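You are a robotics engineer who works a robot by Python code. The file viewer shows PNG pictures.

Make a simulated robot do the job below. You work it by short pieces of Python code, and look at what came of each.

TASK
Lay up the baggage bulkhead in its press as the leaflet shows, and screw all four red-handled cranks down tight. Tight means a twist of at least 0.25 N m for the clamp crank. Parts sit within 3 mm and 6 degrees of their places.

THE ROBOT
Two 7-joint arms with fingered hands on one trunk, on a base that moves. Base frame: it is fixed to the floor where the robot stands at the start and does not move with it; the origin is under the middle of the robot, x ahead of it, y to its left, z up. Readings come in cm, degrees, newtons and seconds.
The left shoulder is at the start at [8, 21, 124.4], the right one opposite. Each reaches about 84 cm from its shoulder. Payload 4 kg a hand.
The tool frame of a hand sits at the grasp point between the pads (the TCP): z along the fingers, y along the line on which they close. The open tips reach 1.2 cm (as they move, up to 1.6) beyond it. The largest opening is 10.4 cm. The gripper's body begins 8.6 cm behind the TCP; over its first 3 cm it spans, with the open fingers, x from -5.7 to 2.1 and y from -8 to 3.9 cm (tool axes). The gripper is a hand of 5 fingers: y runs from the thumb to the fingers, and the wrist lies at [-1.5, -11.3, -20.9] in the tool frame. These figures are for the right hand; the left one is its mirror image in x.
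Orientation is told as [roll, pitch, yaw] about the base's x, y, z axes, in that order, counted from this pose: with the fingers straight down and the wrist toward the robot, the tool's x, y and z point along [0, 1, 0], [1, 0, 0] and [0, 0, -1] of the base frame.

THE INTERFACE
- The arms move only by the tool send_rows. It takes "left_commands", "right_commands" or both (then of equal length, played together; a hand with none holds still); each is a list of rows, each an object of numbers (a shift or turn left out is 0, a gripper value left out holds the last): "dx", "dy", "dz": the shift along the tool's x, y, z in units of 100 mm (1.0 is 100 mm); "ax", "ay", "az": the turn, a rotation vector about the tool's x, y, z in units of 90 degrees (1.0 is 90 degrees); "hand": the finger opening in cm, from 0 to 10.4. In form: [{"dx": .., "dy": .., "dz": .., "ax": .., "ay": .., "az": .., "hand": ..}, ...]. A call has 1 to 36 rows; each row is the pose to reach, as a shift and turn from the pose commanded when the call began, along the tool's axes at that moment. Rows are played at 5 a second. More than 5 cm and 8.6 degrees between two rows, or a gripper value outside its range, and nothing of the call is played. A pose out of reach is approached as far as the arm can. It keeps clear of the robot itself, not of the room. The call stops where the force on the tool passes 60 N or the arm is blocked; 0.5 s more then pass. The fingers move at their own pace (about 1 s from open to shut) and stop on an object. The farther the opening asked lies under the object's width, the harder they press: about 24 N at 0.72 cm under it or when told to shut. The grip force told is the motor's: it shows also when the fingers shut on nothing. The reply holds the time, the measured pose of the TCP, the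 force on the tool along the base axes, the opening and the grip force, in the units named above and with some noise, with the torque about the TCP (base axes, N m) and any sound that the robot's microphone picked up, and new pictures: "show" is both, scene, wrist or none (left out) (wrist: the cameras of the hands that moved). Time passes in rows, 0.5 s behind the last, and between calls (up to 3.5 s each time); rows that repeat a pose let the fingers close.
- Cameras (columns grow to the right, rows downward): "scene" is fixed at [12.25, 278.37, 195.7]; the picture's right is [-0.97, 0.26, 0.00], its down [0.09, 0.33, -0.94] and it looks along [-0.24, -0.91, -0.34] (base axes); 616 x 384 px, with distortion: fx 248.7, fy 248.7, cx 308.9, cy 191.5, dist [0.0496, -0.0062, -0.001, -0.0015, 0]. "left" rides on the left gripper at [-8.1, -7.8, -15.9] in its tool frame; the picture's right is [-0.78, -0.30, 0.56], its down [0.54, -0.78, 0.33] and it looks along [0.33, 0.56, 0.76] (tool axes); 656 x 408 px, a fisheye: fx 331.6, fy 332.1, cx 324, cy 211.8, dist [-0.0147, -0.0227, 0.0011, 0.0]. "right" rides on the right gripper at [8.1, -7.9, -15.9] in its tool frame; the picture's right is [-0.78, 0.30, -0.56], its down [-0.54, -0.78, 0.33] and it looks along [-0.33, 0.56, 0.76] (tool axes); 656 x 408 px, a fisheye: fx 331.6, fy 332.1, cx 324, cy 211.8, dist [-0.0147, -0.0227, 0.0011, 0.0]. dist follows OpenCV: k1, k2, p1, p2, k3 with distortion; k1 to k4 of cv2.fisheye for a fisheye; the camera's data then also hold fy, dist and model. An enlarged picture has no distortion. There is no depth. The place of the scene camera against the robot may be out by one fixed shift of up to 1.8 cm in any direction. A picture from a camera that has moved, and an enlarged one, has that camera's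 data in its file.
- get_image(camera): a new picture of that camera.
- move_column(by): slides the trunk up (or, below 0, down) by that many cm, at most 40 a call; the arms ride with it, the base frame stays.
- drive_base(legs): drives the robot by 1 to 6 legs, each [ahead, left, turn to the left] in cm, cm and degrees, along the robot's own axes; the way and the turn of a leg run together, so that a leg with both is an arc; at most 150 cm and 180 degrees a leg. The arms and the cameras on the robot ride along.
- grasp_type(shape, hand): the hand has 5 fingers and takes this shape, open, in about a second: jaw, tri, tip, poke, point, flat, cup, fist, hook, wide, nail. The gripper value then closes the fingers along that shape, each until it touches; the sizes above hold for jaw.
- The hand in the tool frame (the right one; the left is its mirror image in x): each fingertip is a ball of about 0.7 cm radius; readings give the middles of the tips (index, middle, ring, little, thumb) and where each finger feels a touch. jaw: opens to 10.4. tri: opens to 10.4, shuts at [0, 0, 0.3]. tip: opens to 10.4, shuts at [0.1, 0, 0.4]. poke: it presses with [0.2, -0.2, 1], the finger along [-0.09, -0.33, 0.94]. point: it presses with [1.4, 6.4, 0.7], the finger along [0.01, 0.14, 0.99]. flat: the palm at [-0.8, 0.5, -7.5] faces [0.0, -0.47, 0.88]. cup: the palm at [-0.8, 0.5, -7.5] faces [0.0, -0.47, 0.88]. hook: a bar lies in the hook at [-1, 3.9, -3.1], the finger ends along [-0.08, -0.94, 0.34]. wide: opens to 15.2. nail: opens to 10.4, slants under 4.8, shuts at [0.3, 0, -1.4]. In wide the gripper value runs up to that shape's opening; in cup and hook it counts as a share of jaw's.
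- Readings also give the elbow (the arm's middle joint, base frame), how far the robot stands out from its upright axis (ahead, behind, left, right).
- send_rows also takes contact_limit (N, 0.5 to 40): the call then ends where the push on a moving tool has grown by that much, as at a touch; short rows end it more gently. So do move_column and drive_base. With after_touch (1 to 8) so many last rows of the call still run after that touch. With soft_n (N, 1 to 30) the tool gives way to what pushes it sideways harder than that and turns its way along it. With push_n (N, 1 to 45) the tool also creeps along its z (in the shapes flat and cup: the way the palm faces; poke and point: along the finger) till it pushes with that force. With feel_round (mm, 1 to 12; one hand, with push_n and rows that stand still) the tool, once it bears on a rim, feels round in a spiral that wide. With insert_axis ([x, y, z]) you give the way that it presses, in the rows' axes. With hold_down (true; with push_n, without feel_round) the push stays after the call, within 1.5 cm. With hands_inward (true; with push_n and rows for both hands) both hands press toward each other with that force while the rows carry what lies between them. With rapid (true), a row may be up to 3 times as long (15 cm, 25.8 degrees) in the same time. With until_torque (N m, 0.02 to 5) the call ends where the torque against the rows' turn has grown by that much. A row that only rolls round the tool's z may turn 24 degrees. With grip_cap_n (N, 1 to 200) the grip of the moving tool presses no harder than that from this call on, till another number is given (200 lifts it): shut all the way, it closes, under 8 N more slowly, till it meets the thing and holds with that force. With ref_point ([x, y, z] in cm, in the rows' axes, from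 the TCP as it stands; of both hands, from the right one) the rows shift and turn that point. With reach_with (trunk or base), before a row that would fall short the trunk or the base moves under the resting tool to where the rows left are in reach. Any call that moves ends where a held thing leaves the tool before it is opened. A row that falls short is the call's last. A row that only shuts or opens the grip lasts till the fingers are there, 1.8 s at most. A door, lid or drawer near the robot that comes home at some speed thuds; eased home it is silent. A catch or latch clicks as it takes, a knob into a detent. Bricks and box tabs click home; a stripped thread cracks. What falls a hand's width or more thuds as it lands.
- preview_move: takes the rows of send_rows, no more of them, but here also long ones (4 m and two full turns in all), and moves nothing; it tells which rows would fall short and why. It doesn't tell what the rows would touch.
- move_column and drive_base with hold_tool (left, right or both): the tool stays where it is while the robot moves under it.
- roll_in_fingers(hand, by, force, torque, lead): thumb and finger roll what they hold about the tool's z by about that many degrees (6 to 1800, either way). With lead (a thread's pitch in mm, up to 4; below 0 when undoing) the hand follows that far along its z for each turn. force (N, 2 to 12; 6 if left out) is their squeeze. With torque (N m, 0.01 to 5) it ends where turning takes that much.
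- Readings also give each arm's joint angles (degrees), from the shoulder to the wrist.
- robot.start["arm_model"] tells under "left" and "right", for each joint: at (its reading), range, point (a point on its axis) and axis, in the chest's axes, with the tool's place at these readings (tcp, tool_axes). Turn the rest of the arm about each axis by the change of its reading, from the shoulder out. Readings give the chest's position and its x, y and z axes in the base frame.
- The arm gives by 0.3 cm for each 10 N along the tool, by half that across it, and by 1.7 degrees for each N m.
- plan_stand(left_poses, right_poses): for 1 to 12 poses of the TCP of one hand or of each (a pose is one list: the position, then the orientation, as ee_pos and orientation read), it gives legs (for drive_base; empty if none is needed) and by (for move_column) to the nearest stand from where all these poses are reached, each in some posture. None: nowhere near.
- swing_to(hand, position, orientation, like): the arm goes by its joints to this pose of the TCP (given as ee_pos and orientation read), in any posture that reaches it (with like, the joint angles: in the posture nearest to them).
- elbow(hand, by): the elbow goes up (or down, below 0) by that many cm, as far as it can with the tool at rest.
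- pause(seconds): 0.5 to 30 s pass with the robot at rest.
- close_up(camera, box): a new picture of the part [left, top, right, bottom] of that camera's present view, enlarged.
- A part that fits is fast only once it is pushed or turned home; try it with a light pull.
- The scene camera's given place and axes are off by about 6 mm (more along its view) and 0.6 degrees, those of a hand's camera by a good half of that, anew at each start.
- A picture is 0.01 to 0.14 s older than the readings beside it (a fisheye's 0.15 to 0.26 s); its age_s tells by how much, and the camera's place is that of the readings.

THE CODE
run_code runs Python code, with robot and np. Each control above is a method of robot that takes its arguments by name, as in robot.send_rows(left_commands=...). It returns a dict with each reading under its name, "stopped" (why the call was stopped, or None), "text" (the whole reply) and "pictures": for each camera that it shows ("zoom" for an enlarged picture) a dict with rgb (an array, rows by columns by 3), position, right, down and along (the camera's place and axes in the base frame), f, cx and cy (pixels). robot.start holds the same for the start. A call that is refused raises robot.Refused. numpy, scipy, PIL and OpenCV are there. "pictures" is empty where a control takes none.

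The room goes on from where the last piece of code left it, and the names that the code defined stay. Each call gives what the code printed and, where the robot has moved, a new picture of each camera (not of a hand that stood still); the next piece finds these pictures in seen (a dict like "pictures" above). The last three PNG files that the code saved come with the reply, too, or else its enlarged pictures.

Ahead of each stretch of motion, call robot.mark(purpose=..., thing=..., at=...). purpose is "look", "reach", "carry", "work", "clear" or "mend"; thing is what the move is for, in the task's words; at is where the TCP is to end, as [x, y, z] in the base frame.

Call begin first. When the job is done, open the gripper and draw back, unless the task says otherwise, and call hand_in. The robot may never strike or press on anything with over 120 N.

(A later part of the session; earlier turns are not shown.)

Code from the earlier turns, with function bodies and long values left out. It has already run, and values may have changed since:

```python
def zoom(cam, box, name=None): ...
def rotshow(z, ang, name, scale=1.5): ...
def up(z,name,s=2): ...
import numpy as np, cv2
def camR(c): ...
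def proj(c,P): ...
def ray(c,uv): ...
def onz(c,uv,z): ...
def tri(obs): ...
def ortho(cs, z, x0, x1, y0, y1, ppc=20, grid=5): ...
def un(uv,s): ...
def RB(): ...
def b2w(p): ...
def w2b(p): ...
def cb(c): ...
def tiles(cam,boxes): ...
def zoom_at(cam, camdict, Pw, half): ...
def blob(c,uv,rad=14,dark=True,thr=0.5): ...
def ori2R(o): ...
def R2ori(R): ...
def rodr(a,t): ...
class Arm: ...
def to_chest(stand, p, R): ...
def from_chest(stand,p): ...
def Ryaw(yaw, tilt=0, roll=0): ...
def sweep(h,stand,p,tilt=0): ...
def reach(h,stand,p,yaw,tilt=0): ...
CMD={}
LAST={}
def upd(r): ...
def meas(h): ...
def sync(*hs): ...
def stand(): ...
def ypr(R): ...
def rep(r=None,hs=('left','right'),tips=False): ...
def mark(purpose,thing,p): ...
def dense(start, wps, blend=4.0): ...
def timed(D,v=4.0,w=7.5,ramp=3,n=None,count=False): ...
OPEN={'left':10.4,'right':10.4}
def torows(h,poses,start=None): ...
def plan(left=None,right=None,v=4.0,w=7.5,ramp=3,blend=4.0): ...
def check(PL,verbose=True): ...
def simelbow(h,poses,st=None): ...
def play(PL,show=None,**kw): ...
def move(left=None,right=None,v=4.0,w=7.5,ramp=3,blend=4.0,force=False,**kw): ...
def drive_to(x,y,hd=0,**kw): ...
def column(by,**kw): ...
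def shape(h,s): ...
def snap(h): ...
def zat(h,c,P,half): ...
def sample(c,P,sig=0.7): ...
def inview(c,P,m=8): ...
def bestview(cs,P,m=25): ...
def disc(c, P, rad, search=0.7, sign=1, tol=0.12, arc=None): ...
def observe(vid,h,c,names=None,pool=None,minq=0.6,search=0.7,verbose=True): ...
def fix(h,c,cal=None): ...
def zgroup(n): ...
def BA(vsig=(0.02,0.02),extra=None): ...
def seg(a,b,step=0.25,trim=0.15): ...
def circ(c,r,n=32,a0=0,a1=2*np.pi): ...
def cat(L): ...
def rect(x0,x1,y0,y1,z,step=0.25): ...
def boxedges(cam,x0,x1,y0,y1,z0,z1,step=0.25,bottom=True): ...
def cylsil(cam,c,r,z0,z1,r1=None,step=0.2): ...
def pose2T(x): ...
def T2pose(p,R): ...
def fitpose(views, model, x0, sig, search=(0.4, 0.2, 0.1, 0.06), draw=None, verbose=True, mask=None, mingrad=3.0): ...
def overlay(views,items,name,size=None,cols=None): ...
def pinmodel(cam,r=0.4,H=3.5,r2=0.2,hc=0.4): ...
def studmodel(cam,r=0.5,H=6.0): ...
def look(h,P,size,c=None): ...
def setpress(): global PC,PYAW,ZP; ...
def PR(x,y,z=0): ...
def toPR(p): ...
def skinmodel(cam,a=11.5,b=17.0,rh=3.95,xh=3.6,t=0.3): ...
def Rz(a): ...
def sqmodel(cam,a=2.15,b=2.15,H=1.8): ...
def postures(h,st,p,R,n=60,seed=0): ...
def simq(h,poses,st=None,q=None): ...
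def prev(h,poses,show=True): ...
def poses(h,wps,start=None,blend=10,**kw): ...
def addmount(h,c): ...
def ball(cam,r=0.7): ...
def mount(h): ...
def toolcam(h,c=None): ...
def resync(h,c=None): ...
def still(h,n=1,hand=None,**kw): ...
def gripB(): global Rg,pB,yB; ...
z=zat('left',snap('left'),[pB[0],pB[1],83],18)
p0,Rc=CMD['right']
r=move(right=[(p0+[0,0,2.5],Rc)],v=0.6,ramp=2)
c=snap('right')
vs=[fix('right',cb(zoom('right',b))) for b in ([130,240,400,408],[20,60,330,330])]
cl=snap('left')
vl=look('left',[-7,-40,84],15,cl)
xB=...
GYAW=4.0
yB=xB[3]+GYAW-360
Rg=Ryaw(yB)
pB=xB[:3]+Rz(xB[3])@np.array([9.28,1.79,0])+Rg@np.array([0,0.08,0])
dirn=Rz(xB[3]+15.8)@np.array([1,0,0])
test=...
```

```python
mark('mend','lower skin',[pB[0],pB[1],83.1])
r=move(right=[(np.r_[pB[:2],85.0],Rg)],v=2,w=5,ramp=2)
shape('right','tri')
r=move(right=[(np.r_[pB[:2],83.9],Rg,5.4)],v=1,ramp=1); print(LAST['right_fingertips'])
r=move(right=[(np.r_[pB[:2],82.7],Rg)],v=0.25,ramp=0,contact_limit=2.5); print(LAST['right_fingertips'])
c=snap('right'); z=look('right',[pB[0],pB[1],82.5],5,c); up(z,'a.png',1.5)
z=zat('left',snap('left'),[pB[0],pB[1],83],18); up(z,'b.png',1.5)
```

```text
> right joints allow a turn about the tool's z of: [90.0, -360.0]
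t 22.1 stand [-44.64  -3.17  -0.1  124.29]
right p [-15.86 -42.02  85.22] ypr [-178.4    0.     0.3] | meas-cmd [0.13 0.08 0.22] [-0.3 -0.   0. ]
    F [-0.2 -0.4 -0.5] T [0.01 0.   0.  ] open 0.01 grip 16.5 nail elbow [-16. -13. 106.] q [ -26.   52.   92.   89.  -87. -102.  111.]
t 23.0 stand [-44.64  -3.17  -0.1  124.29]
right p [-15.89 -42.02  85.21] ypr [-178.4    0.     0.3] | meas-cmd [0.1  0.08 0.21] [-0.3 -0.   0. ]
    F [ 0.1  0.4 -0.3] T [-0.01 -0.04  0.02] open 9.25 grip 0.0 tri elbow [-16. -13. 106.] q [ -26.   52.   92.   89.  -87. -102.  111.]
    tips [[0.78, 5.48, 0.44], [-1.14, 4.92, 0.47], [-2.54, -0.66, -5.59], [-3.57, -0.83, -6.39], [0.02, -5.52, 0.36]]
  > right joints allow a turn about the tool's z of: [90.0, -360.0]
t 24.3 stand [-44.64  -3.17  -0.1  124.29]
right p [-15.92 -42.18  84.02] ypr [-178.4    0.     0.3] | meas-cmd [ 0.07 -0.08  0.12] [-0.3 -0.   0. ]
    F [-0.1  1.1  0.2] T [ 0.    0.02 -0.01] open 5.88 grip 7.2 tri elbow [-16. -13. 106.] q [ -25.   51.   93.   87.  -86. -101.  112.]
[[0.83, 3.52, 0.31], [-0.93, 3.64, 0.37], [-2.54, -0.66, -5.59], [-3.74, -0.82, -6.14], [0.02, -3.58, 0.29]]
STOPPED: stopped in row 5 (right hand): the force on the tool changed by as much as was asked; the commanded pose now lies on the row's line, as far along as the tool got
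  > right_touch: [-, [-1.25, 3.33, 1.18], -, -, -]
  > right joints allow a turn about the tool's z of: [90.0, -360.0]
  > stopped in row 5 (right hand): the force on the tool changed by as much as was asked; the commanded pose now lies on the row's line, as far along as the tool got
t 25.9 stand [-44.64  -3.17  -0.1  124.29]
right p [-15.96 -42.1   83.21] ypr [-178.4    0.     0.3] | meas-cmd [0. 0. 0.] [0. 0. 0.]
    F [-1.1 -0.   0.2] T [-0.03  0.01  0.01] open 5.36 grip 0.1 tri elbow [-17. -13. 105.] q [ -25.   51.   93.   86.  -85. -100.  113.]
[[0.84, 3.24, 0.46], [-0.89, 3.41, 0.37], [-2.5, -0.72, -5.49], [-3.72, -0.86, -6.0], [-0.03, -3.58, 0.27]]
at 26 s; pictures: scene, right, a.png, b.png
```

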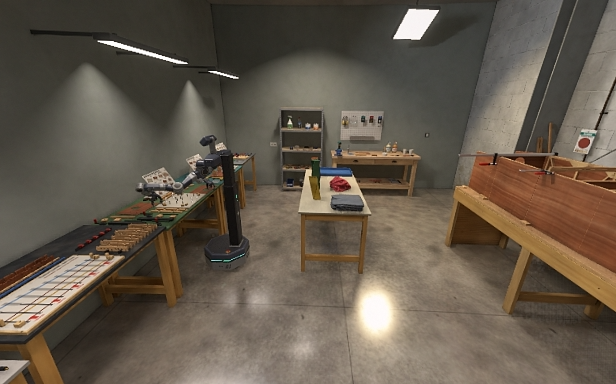

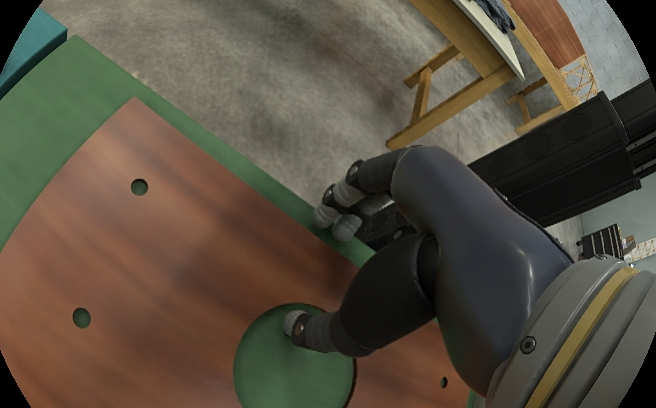

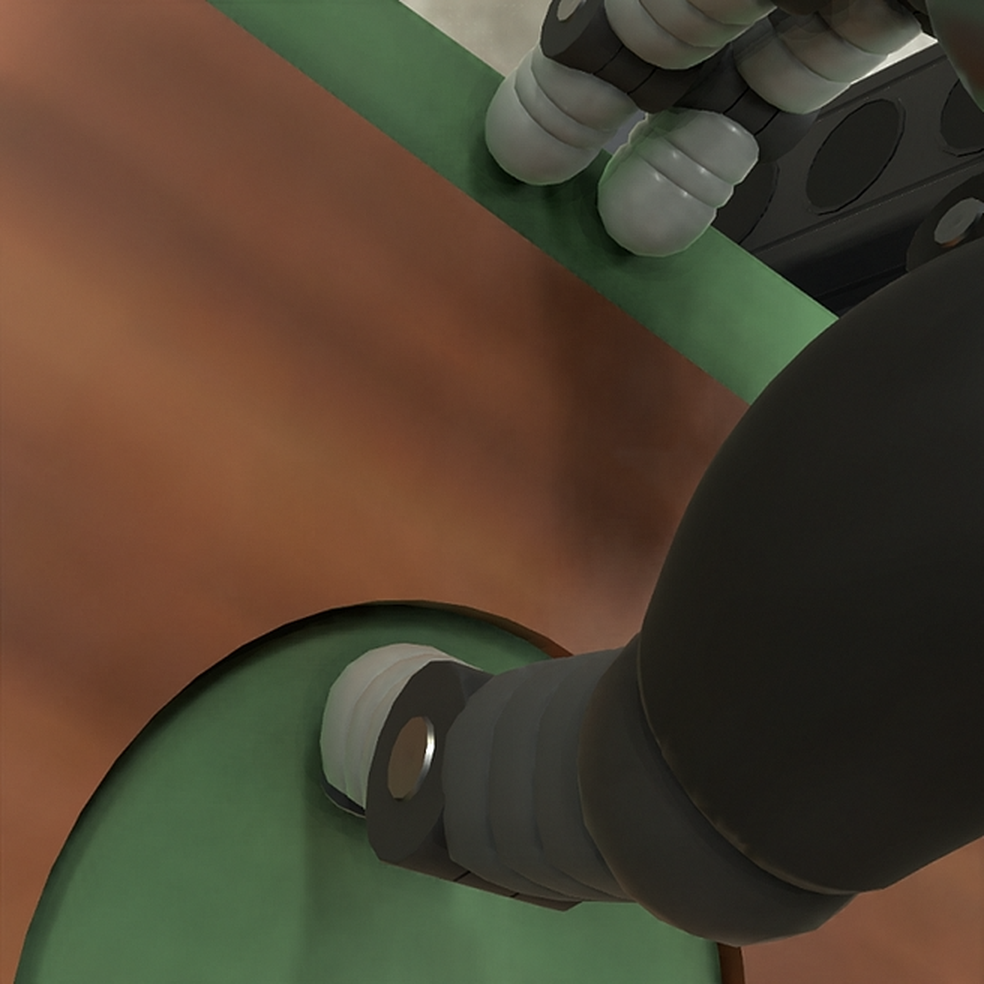

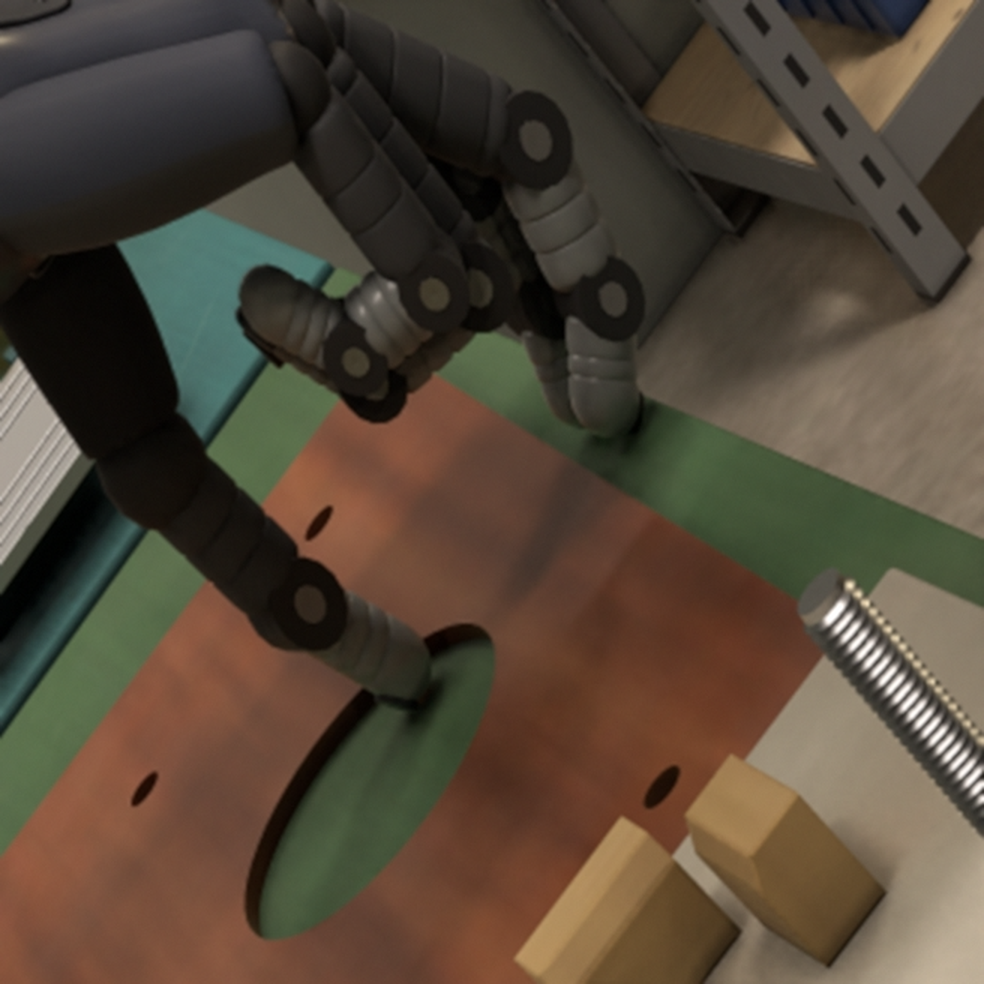

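```python
resync('right',c); p0,Rc=CMD['right']
p1=p0+dirn*9.85+[0,0,-0.05]
mark('mend','lower skin',p1)
r=move(right=[(p1,Rc)],v=0.9,ramp=3)
c=snap('right'); resync('right',c)
vs=[fix('right',cb(zoom('right',b))) for b in ([130,240,400,408],[20,60,330,330])]
x0=xB.copy(); x0[:3]+=dirn*9.3
xB=fitpose(vs,skinmodel,x0,[.5,.5,0.15,2,0,0,0,0,0,0],search=(0.6,0.3,0.1,0.05),draw='a.png')
z=zat('left',snap('left'),CMD['right'][0],22); up(z,'b.png',1.5)
```

```text
right cam-cmd [-0.21 -0.07 -0.04] [ 0.14 -0.05  0.06] cam-meas [-0.21 -0.07 -0.04]
  > right_touch: [-, -, -, -, [0.1, -3.7, 1.04]]
  > right joints allow a turn about the tool's z of: [140.0, -80.0]
t 28.7 stand [-44.64  -3.17  -0.1  124.33]
right p [-25.36 -44.36  83.32] ypr [-178.3   -0.3    0.1] | meas-cmd [0.4  0.08 0.2 ] [ 0.1 -0.2  0. ]
    F [2.4 2.1 4.6] T [ 0.04 -0.17  0.02] open 5.3 grip 0.1 tri elbow [-19. -13. 103.] q [-28.  43. 102. 101. -78. -96.  98.]
right cam-cmd [0.28 0.1  0.12] [-0.03 -0.39  0.23] cam-meas [-0.12  0.01 -0.08]
fit [-15.37, -42.97, 82.49, 176.72, 0.0, 0.0, 11.5, 17.0, 4.0, 3.6] inliers [(9, 97), (34, 112)]
at 29 s; pictures: scene, right, a.png, b.png
```

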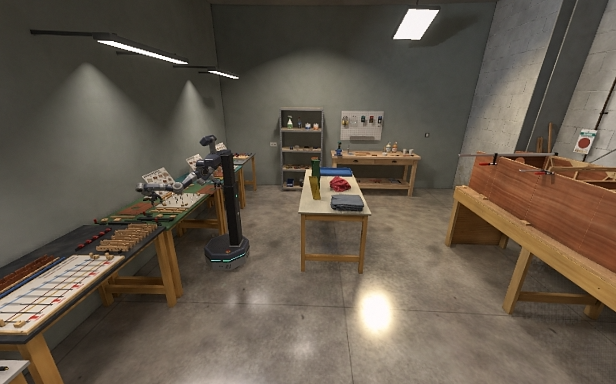

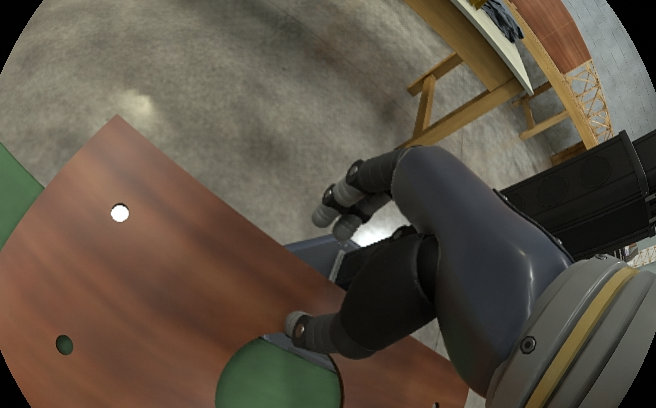

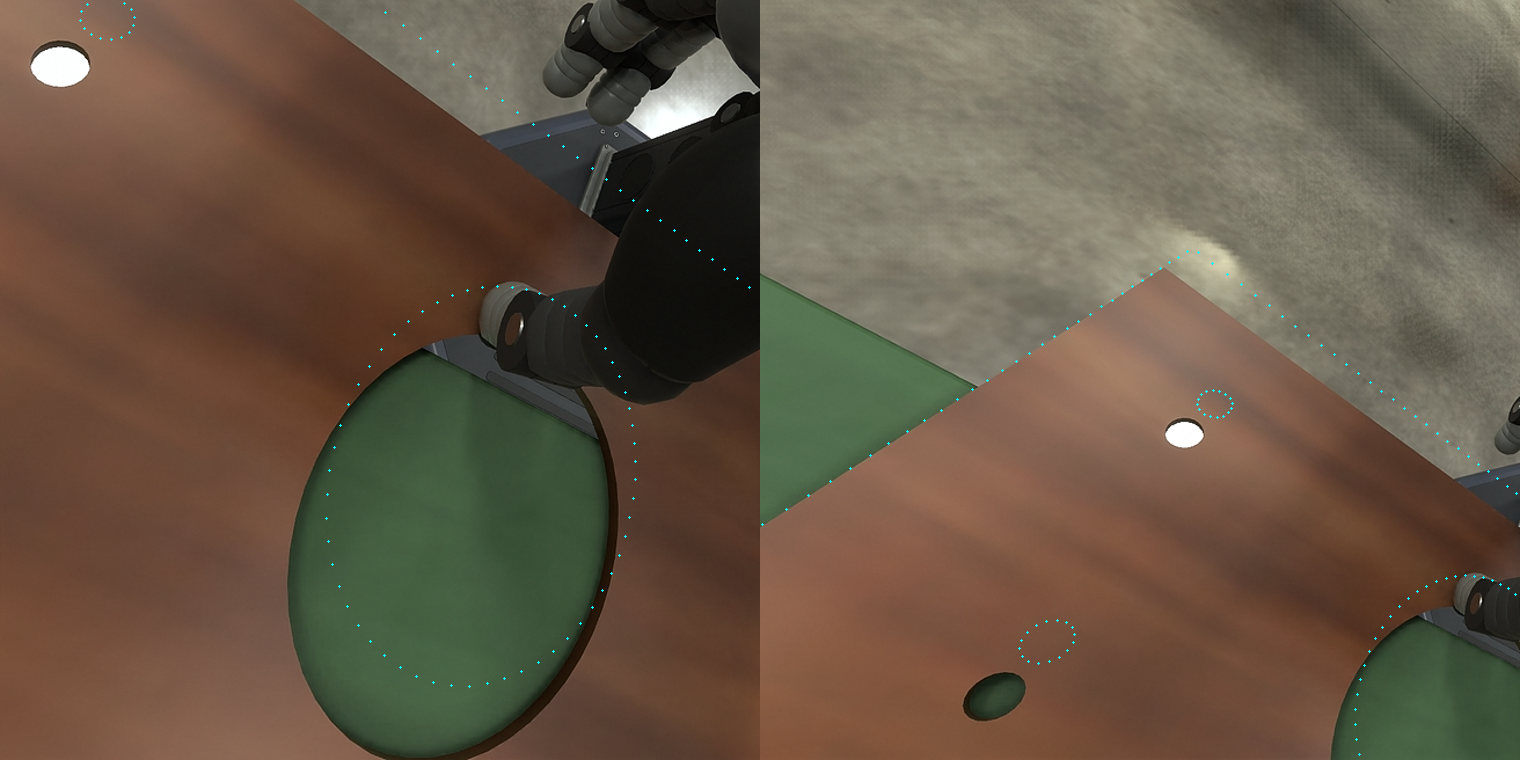

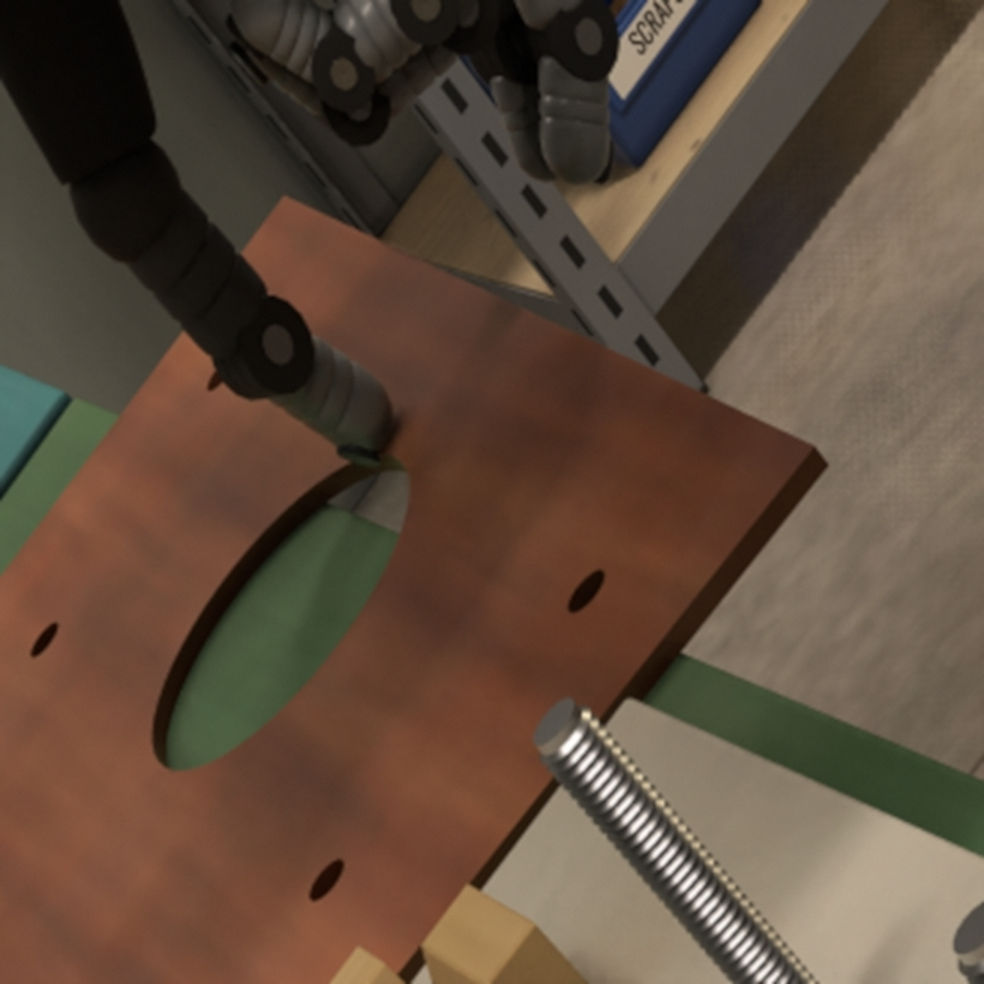

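```python
x0=np.array([-14.3,-42.8,82.45,177.3,0,0,11.5,17,4,3.6])
xB=fitpose(vs,skinmodel,x0,[.5,.5,0.15,2,1,1,0,0,0,0],search=(0.6,0.3,0.1,0.05),draw='a.png')
ortho(vs,xB[2]-0.33,-27,-12,-62,-36,ppc=45,grid=1).save('b.png')
p,R=CMD['right']; print('thumb',p+R@np.array(LAST['right_fingertips'][4]),'touch',p+R@np.array([0.1,-3.7,1.04]))
```

```text
fit [-14.09, -43.07, 82.44, 176.68, -0.05, -0.01, 11.5, 17.0, 4.0, 3.6] inliers [(81, 100), (99, 109)]
thumb [-21.89296035 -44.20397356  82.9972817 ] touch [-21.7627043  -44.33260894  82.22872051]
at 29 s; pictures: a.png, b.png
```

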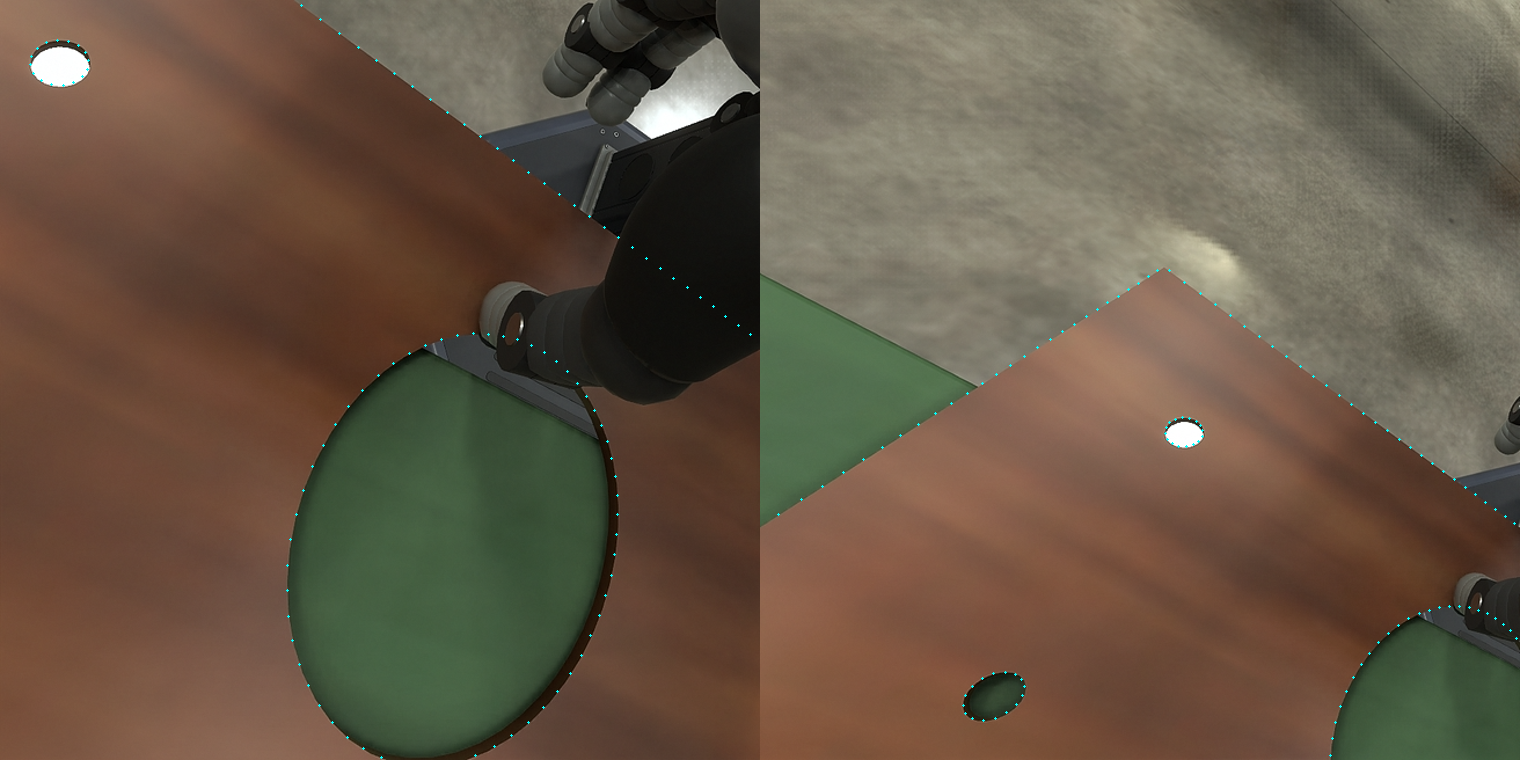

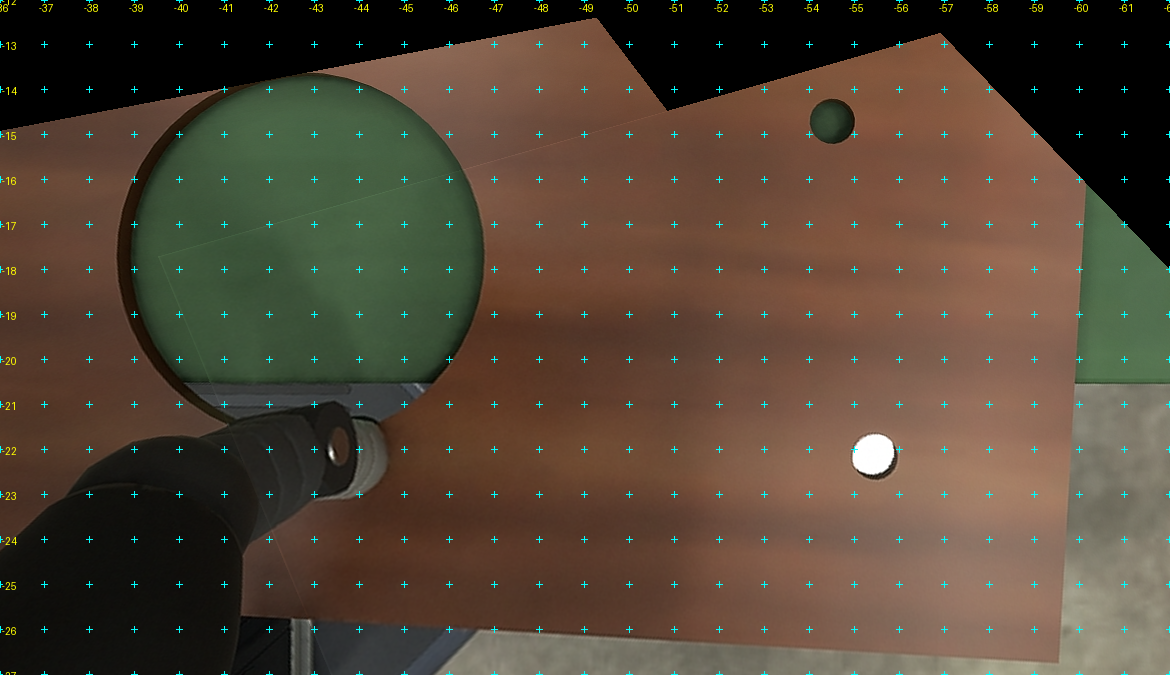

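```python
p0,Rc=CMD['right']; d2=np.array([-1,-0.12,0]); p1=p0+d2*1.7
mark('mend','lower skin',p1)
r=move(right=[(p1,Rc)],v=0.45,ramp=2)
c=snap('right'); resync('right',c)
vs=[fix('right',cb(zoom('right',b))) for b in ([130,240,400,408],[20,60,330,360])]
x0=xB.copy(); x0[:3]+=d2*1.6
xB=fitpose(vs,skinmodel,x0,[.5,.5,0.25,2,2,1,0,0,0,0],search=(0.8,0.4,0.2,0.1,0.05),draw='a.png')
```

```text
> right_touch: [-, -, -, -, [-0.02, -3.54, 1.06]]
  > right joints allow a turn about the tool's z of: [150.0, -80.0]
t 30.2 stand [-44.64  -3.17  -0.1  124.33]
right p [-27.15 -44.53  83.34] ypr [-178.3   -0.2    0.1] | meas-cmd [0.03 0.03 0.1 ] [ 0.1  0.2 -0.2]
    F [ 1.6 -0.4  2. ] T [ 0.   -0.07  0.02] open 5.24 grip 0.0 tri elbow [-20. -13. 103.] q [-29.  42. 104. 103. -77. -95.  96.]
right cam-cmd [-0.09  0.01 -0.08] [ 0.01  0.16 -0.24] cam-meas [-0.11 -0.01 -0.18]
fit [-16.03, -43.37, 82.64, 177.84, 3.17, -0.18, 11.5, 17.0, 4.0, 3.6] inliers [(84, 103), (102, 113)]
at 30 s; pictures: scene, right, a.png
```

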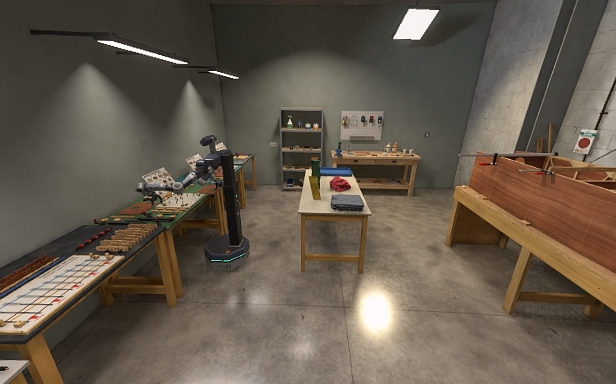

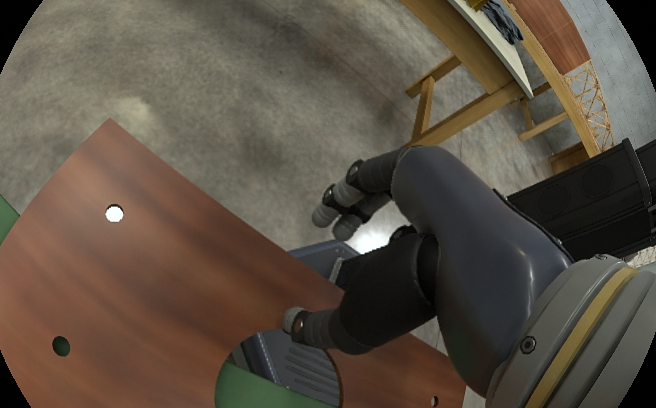

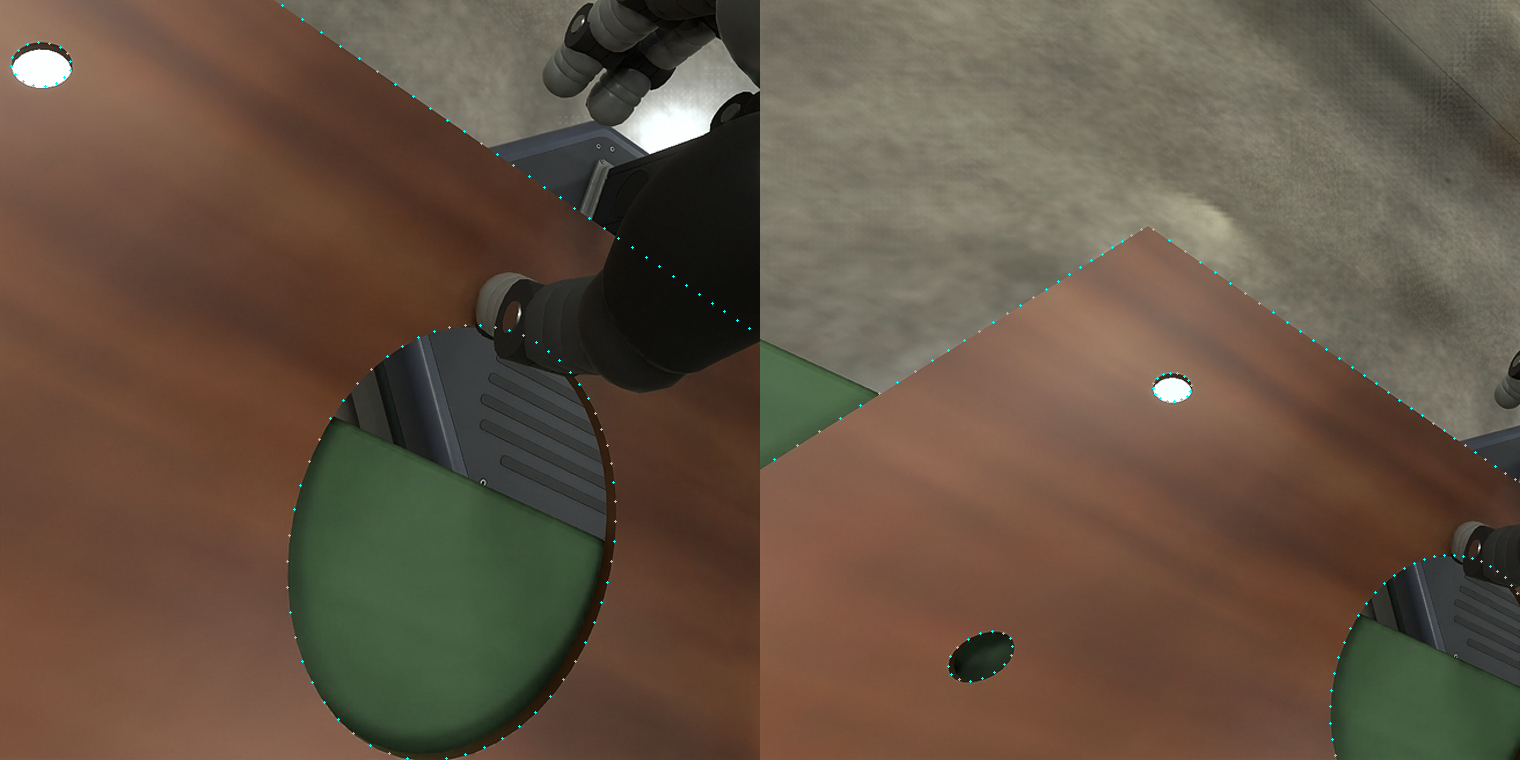

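```python
p0,Rc=CMD['right']; yB=xB[3]+GYAW-360; Rg=Ryaw(yB); pB=xB[:3]+Rz(xB[3])@np.array([9.28,1.85,0])+Rg@np.array([0,0.08,0]); print(pB,p0)
pg=np.r_[pB[:2],p0[2]-0.73]
mark('mend','lower skin',pg)
r=move(right=[(p0+[0,0,0.6],Rc),(np.r_[pB[:2],p0[2]+0.6],Rg),(pg,Rg)],v=0.4,ramp=2,blend=0.3)
c=snap('right'); resync('right',c)
vs=[fix('right',cb(zoom('right',b))) for b in ([130,240,400,408],[20,60,330,360])]
x0=xB.copy(); x0[2]=82.4; x0[4]=0
xB=fitpose(vs,skinmodel,x0,[.5,.5,0.25,2,2,1,0,0,0,0],search=(0.4,0.2,0.1,0.05))
def intool(h,x):
    p,R=CMD[h]; q,Q=pose2T(x); return R.T@(q-p),R.T@Q
p,R=CMD['right']; q,Q=pose2T(xB)
for i in (0,1,4): print(i,(Q.T@(p+R@np.array(LAST['right_fingertips'][i])-q)).round(2))
z=look('right',p,5,c); up(z,'a.png',1.5)
z=zat('left',snap('left'),CMD['right'][0],16); up(z,'b.png',1.5)
```

```text
[-25.4510943  -44.87266336  82.64310756] [-27.25721119 -44.53978886  83.16312439]
  > right joints allow a turn about the tool's z of: [130.0, -80.0]
t 32.5 stand [-44.64  -3.17  -0.1  124.33]
right p [-25.4  -44.88  82.62] ypr [-178.4    0.6   -0.2] | meas-cmd [ 0.05 -0.01  0.19] [ 0.2  0.6 -0.2]
    F [ 0.4 -0.6 -0.4] T [-0.01  0.01 -0.01] open 5.3 grip 0.1 tri elbow [-19. -14. 102.] q [-26.  42. 101.  98. -78. -96.  99.]
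right cam-cmd [-0.07 -0.1   0.16] [ 0.25  0.55 -0.24] cam-meas [-0.11 -0.09 -0.03]
fit [-16.13, -43.52, 82.43, 177.83, -0.0, -0.07, 11.5, 17.0, 4.0, 3.6] inliers [(71, 87), (115, 117)]
0 [12.68  2.83 -0.19]
1 [12.79  1.14 -0.17]
4 [ 5.88  1.6  -0.15]
at 33 s; pictures: scene, right, a.png, b.png
```

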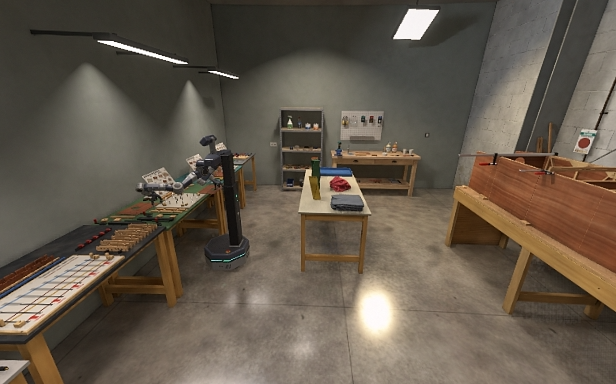

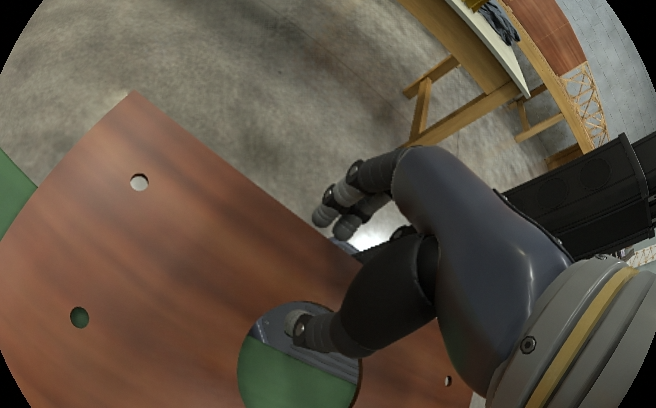

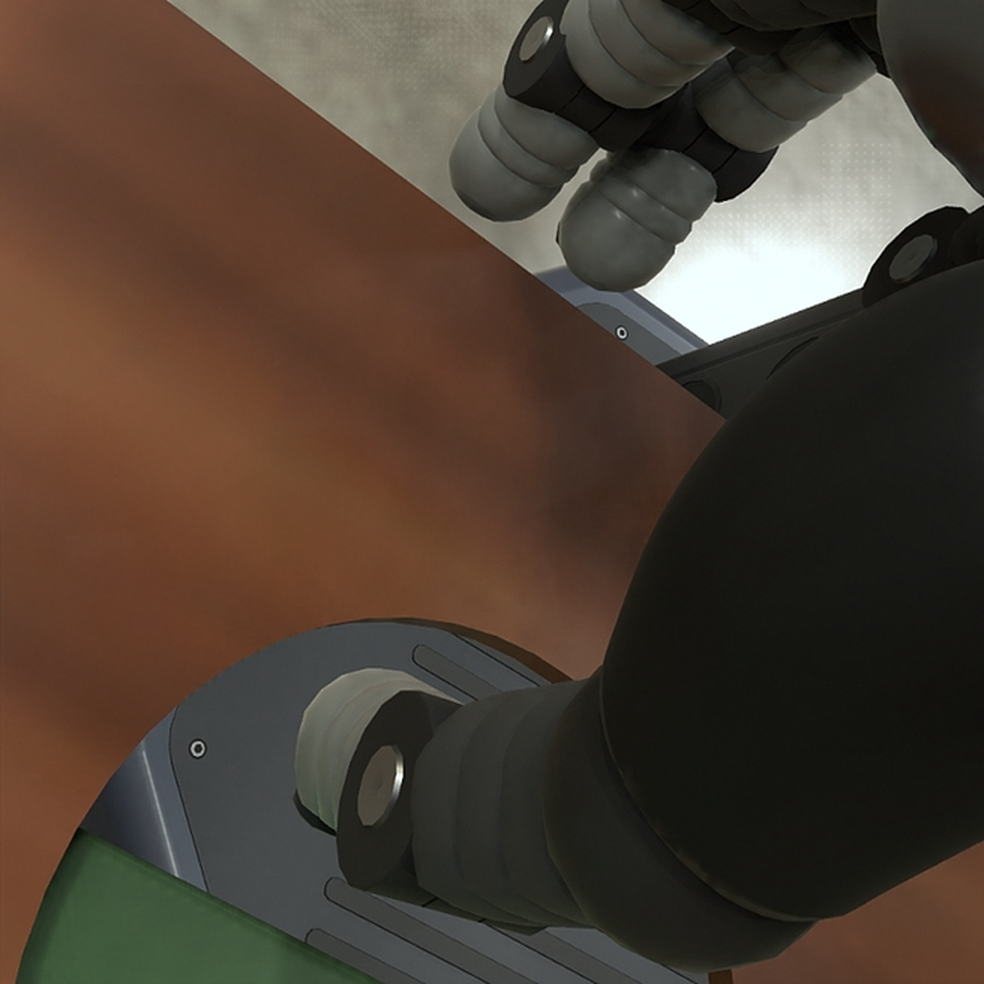

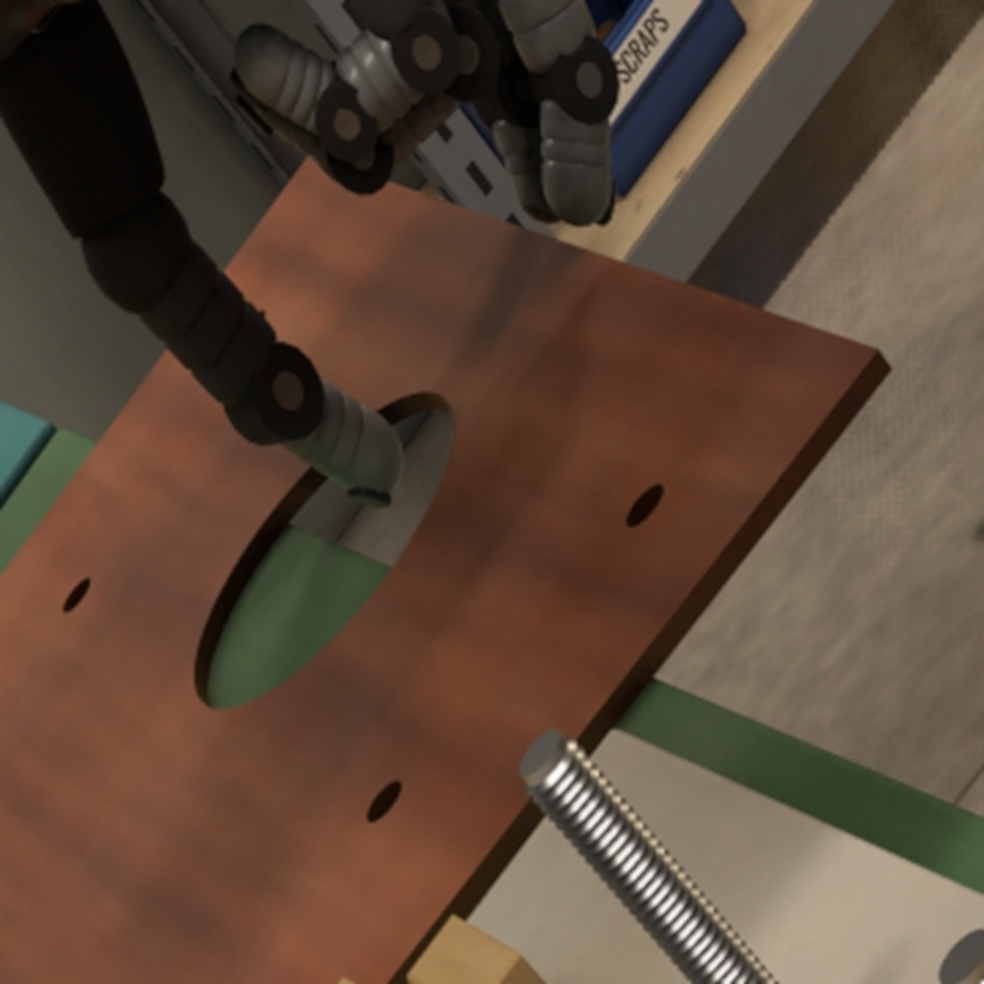

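```python
p0,Rc=CMD['right']
PL={'right':[(p0+[0,0,-0.25],Rc,5.3),(p0+[0,0,-0.25],Rc,None),(p0+[0,0,-0.25],Rc,0.0),(p0+[0,0,-0.25],Rc,None)]}; OPEN['right']=5.3
r=play(PL,grip_cap_n=22); rep(r,('right',),True)
c=snap('right'); resync('right',c)
vs=[fix('right',cb(zoom('right',b))) for b in ([130,240,400,408],[20,60,330,360])]
xB=fitpose(vs,skinmodel,xB,[.5,.5,0.25,2,2,1,0,0,0,0],search=(0.5,0.2,0.1,0.05))
p,R=CMD['right']; q,Q=pose2T(xB)
for i in (0,1,4): print(i,(Q.T@(p+R@np.array(LAST['right_fingertips'][i])-q)).round(2))
z=look('right',p,5,c); up(z,'a.png',1.5)
```

```text
> left_mean force: [0.02, 0.05, 0.15]
  > right_mean force: [-0.18, 0.07, 0.14]
  > right_touch: [[0.98, 2.26, -2.38], -, -, -, [0.1, -1.52, -2.03]]
  > right joints allow a turn about the tool's z of: [130.0, -80.0]
t 34.7 stand [-44.64  -3.17  -0.1  124.33]
right p [-25.53 -44.98  82.26] ypr [-178.5    0.5   -0.3] | meas-cmd [-0.01 -0.01 -0.08] [ 0.  -0.  -0.1]
    F [-0.2 -0.1 -0.1] T [ 0.03 -0.07 -0.06] open 2.07 grip 20.2 tri elbow [-19. -14. 102.] q [-26.  42. 101.  98. -78. -96.  99.]
    tips [[0.76, 1.25, 0.14], [-0.93, 0.96, 0.09], [-2.42, -0.83, -6.09], [-3.6, -0.81, -6.74], [0.12, -1.09, -0.06]]
right cam-cmd [ 0.02  0.18 -0.11] [ 0.11 -0.01 -0.05] cam-meas [ 0.03  0.18 -0.02]
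fit [-16.44, -43.38, 82.98, 178.36, 2.38, 2.65, 11.5, 17.0, 4.0, 3.6] inliers [(21, 81), (21, 114)]
0 [10.25  2.48 -0.57]
1 [10.05  0.78 -0.44]
4 [ 7.94  1.72 -0.45]
at 35 s; pictures: scene, right, a.png
```

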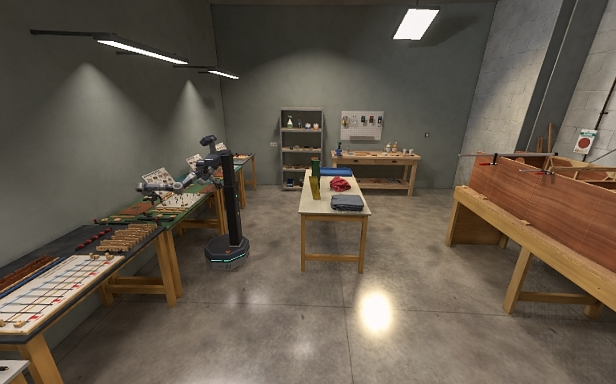

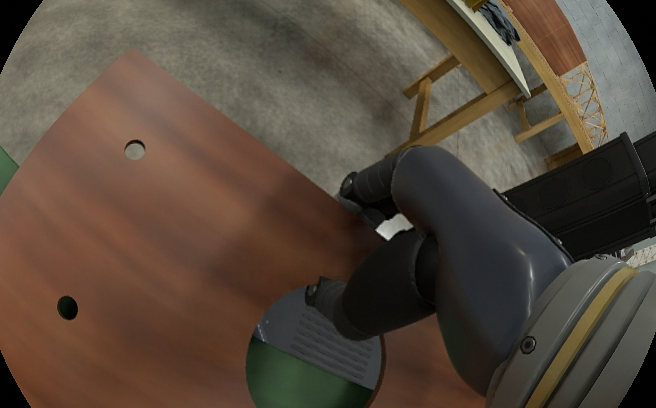

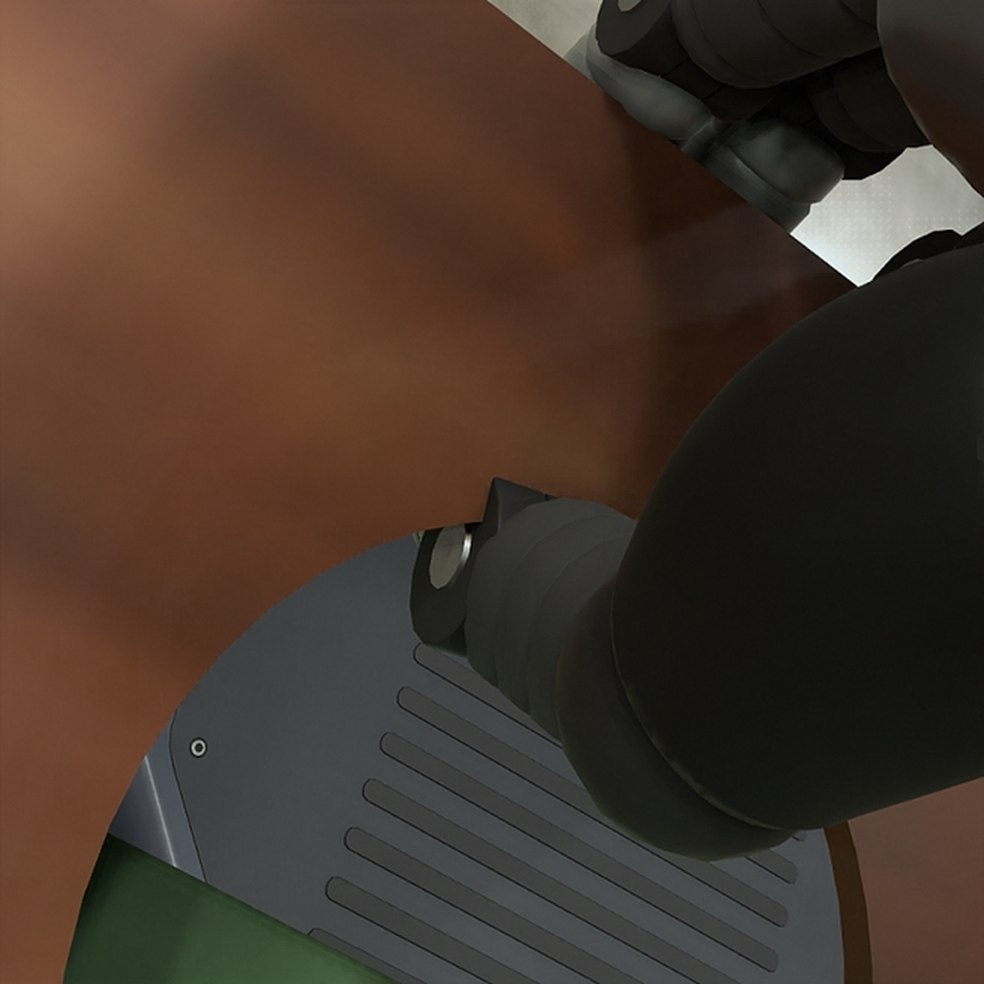

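```python
cl=snap('left'); vl=look('left',[-16,-42,84],15,cl)
x0=xB.copy(); x0[2]=83.6; x0[4]=-6; x0[5]=0; x0[0]=-16.2; x0[1]=-43.4; x0[3]=177.8
xB=fitpose(vs+[vl],skinmodel,x0,[.5,.5,0.5,2,5,5,0,0,0,0],search=(1.2,0.8,0.5,0.25,0.1,0.05),draw='a.png')
q,Q=pose2T(xB)
for i in (0,1,4): print(i,(Q.T@(p+R@np.array(LAST['right_fingertips'][i])-q)).round(2))
z=zat('left',cl,CMD['right'][0],16); up(z,'b.png',1.5)
z=zoom('scene',[190,180,215,196]); up(z,'c.png')
```

```text
fit [-16.39, -43.79, 83.73, 179.4, -6.68, -0.06, 11.5, 17.0, 4.0, 3.6] inliers [(6, 73), (33, 107), (303, 374)]
0 [10.06  1.91 -2.81]
1 [ 9.84  0.21 -2.73]
4 [ 7.78  1.18 -2.36]
at 35 s; pictures: a.png, b.png, c.png
```

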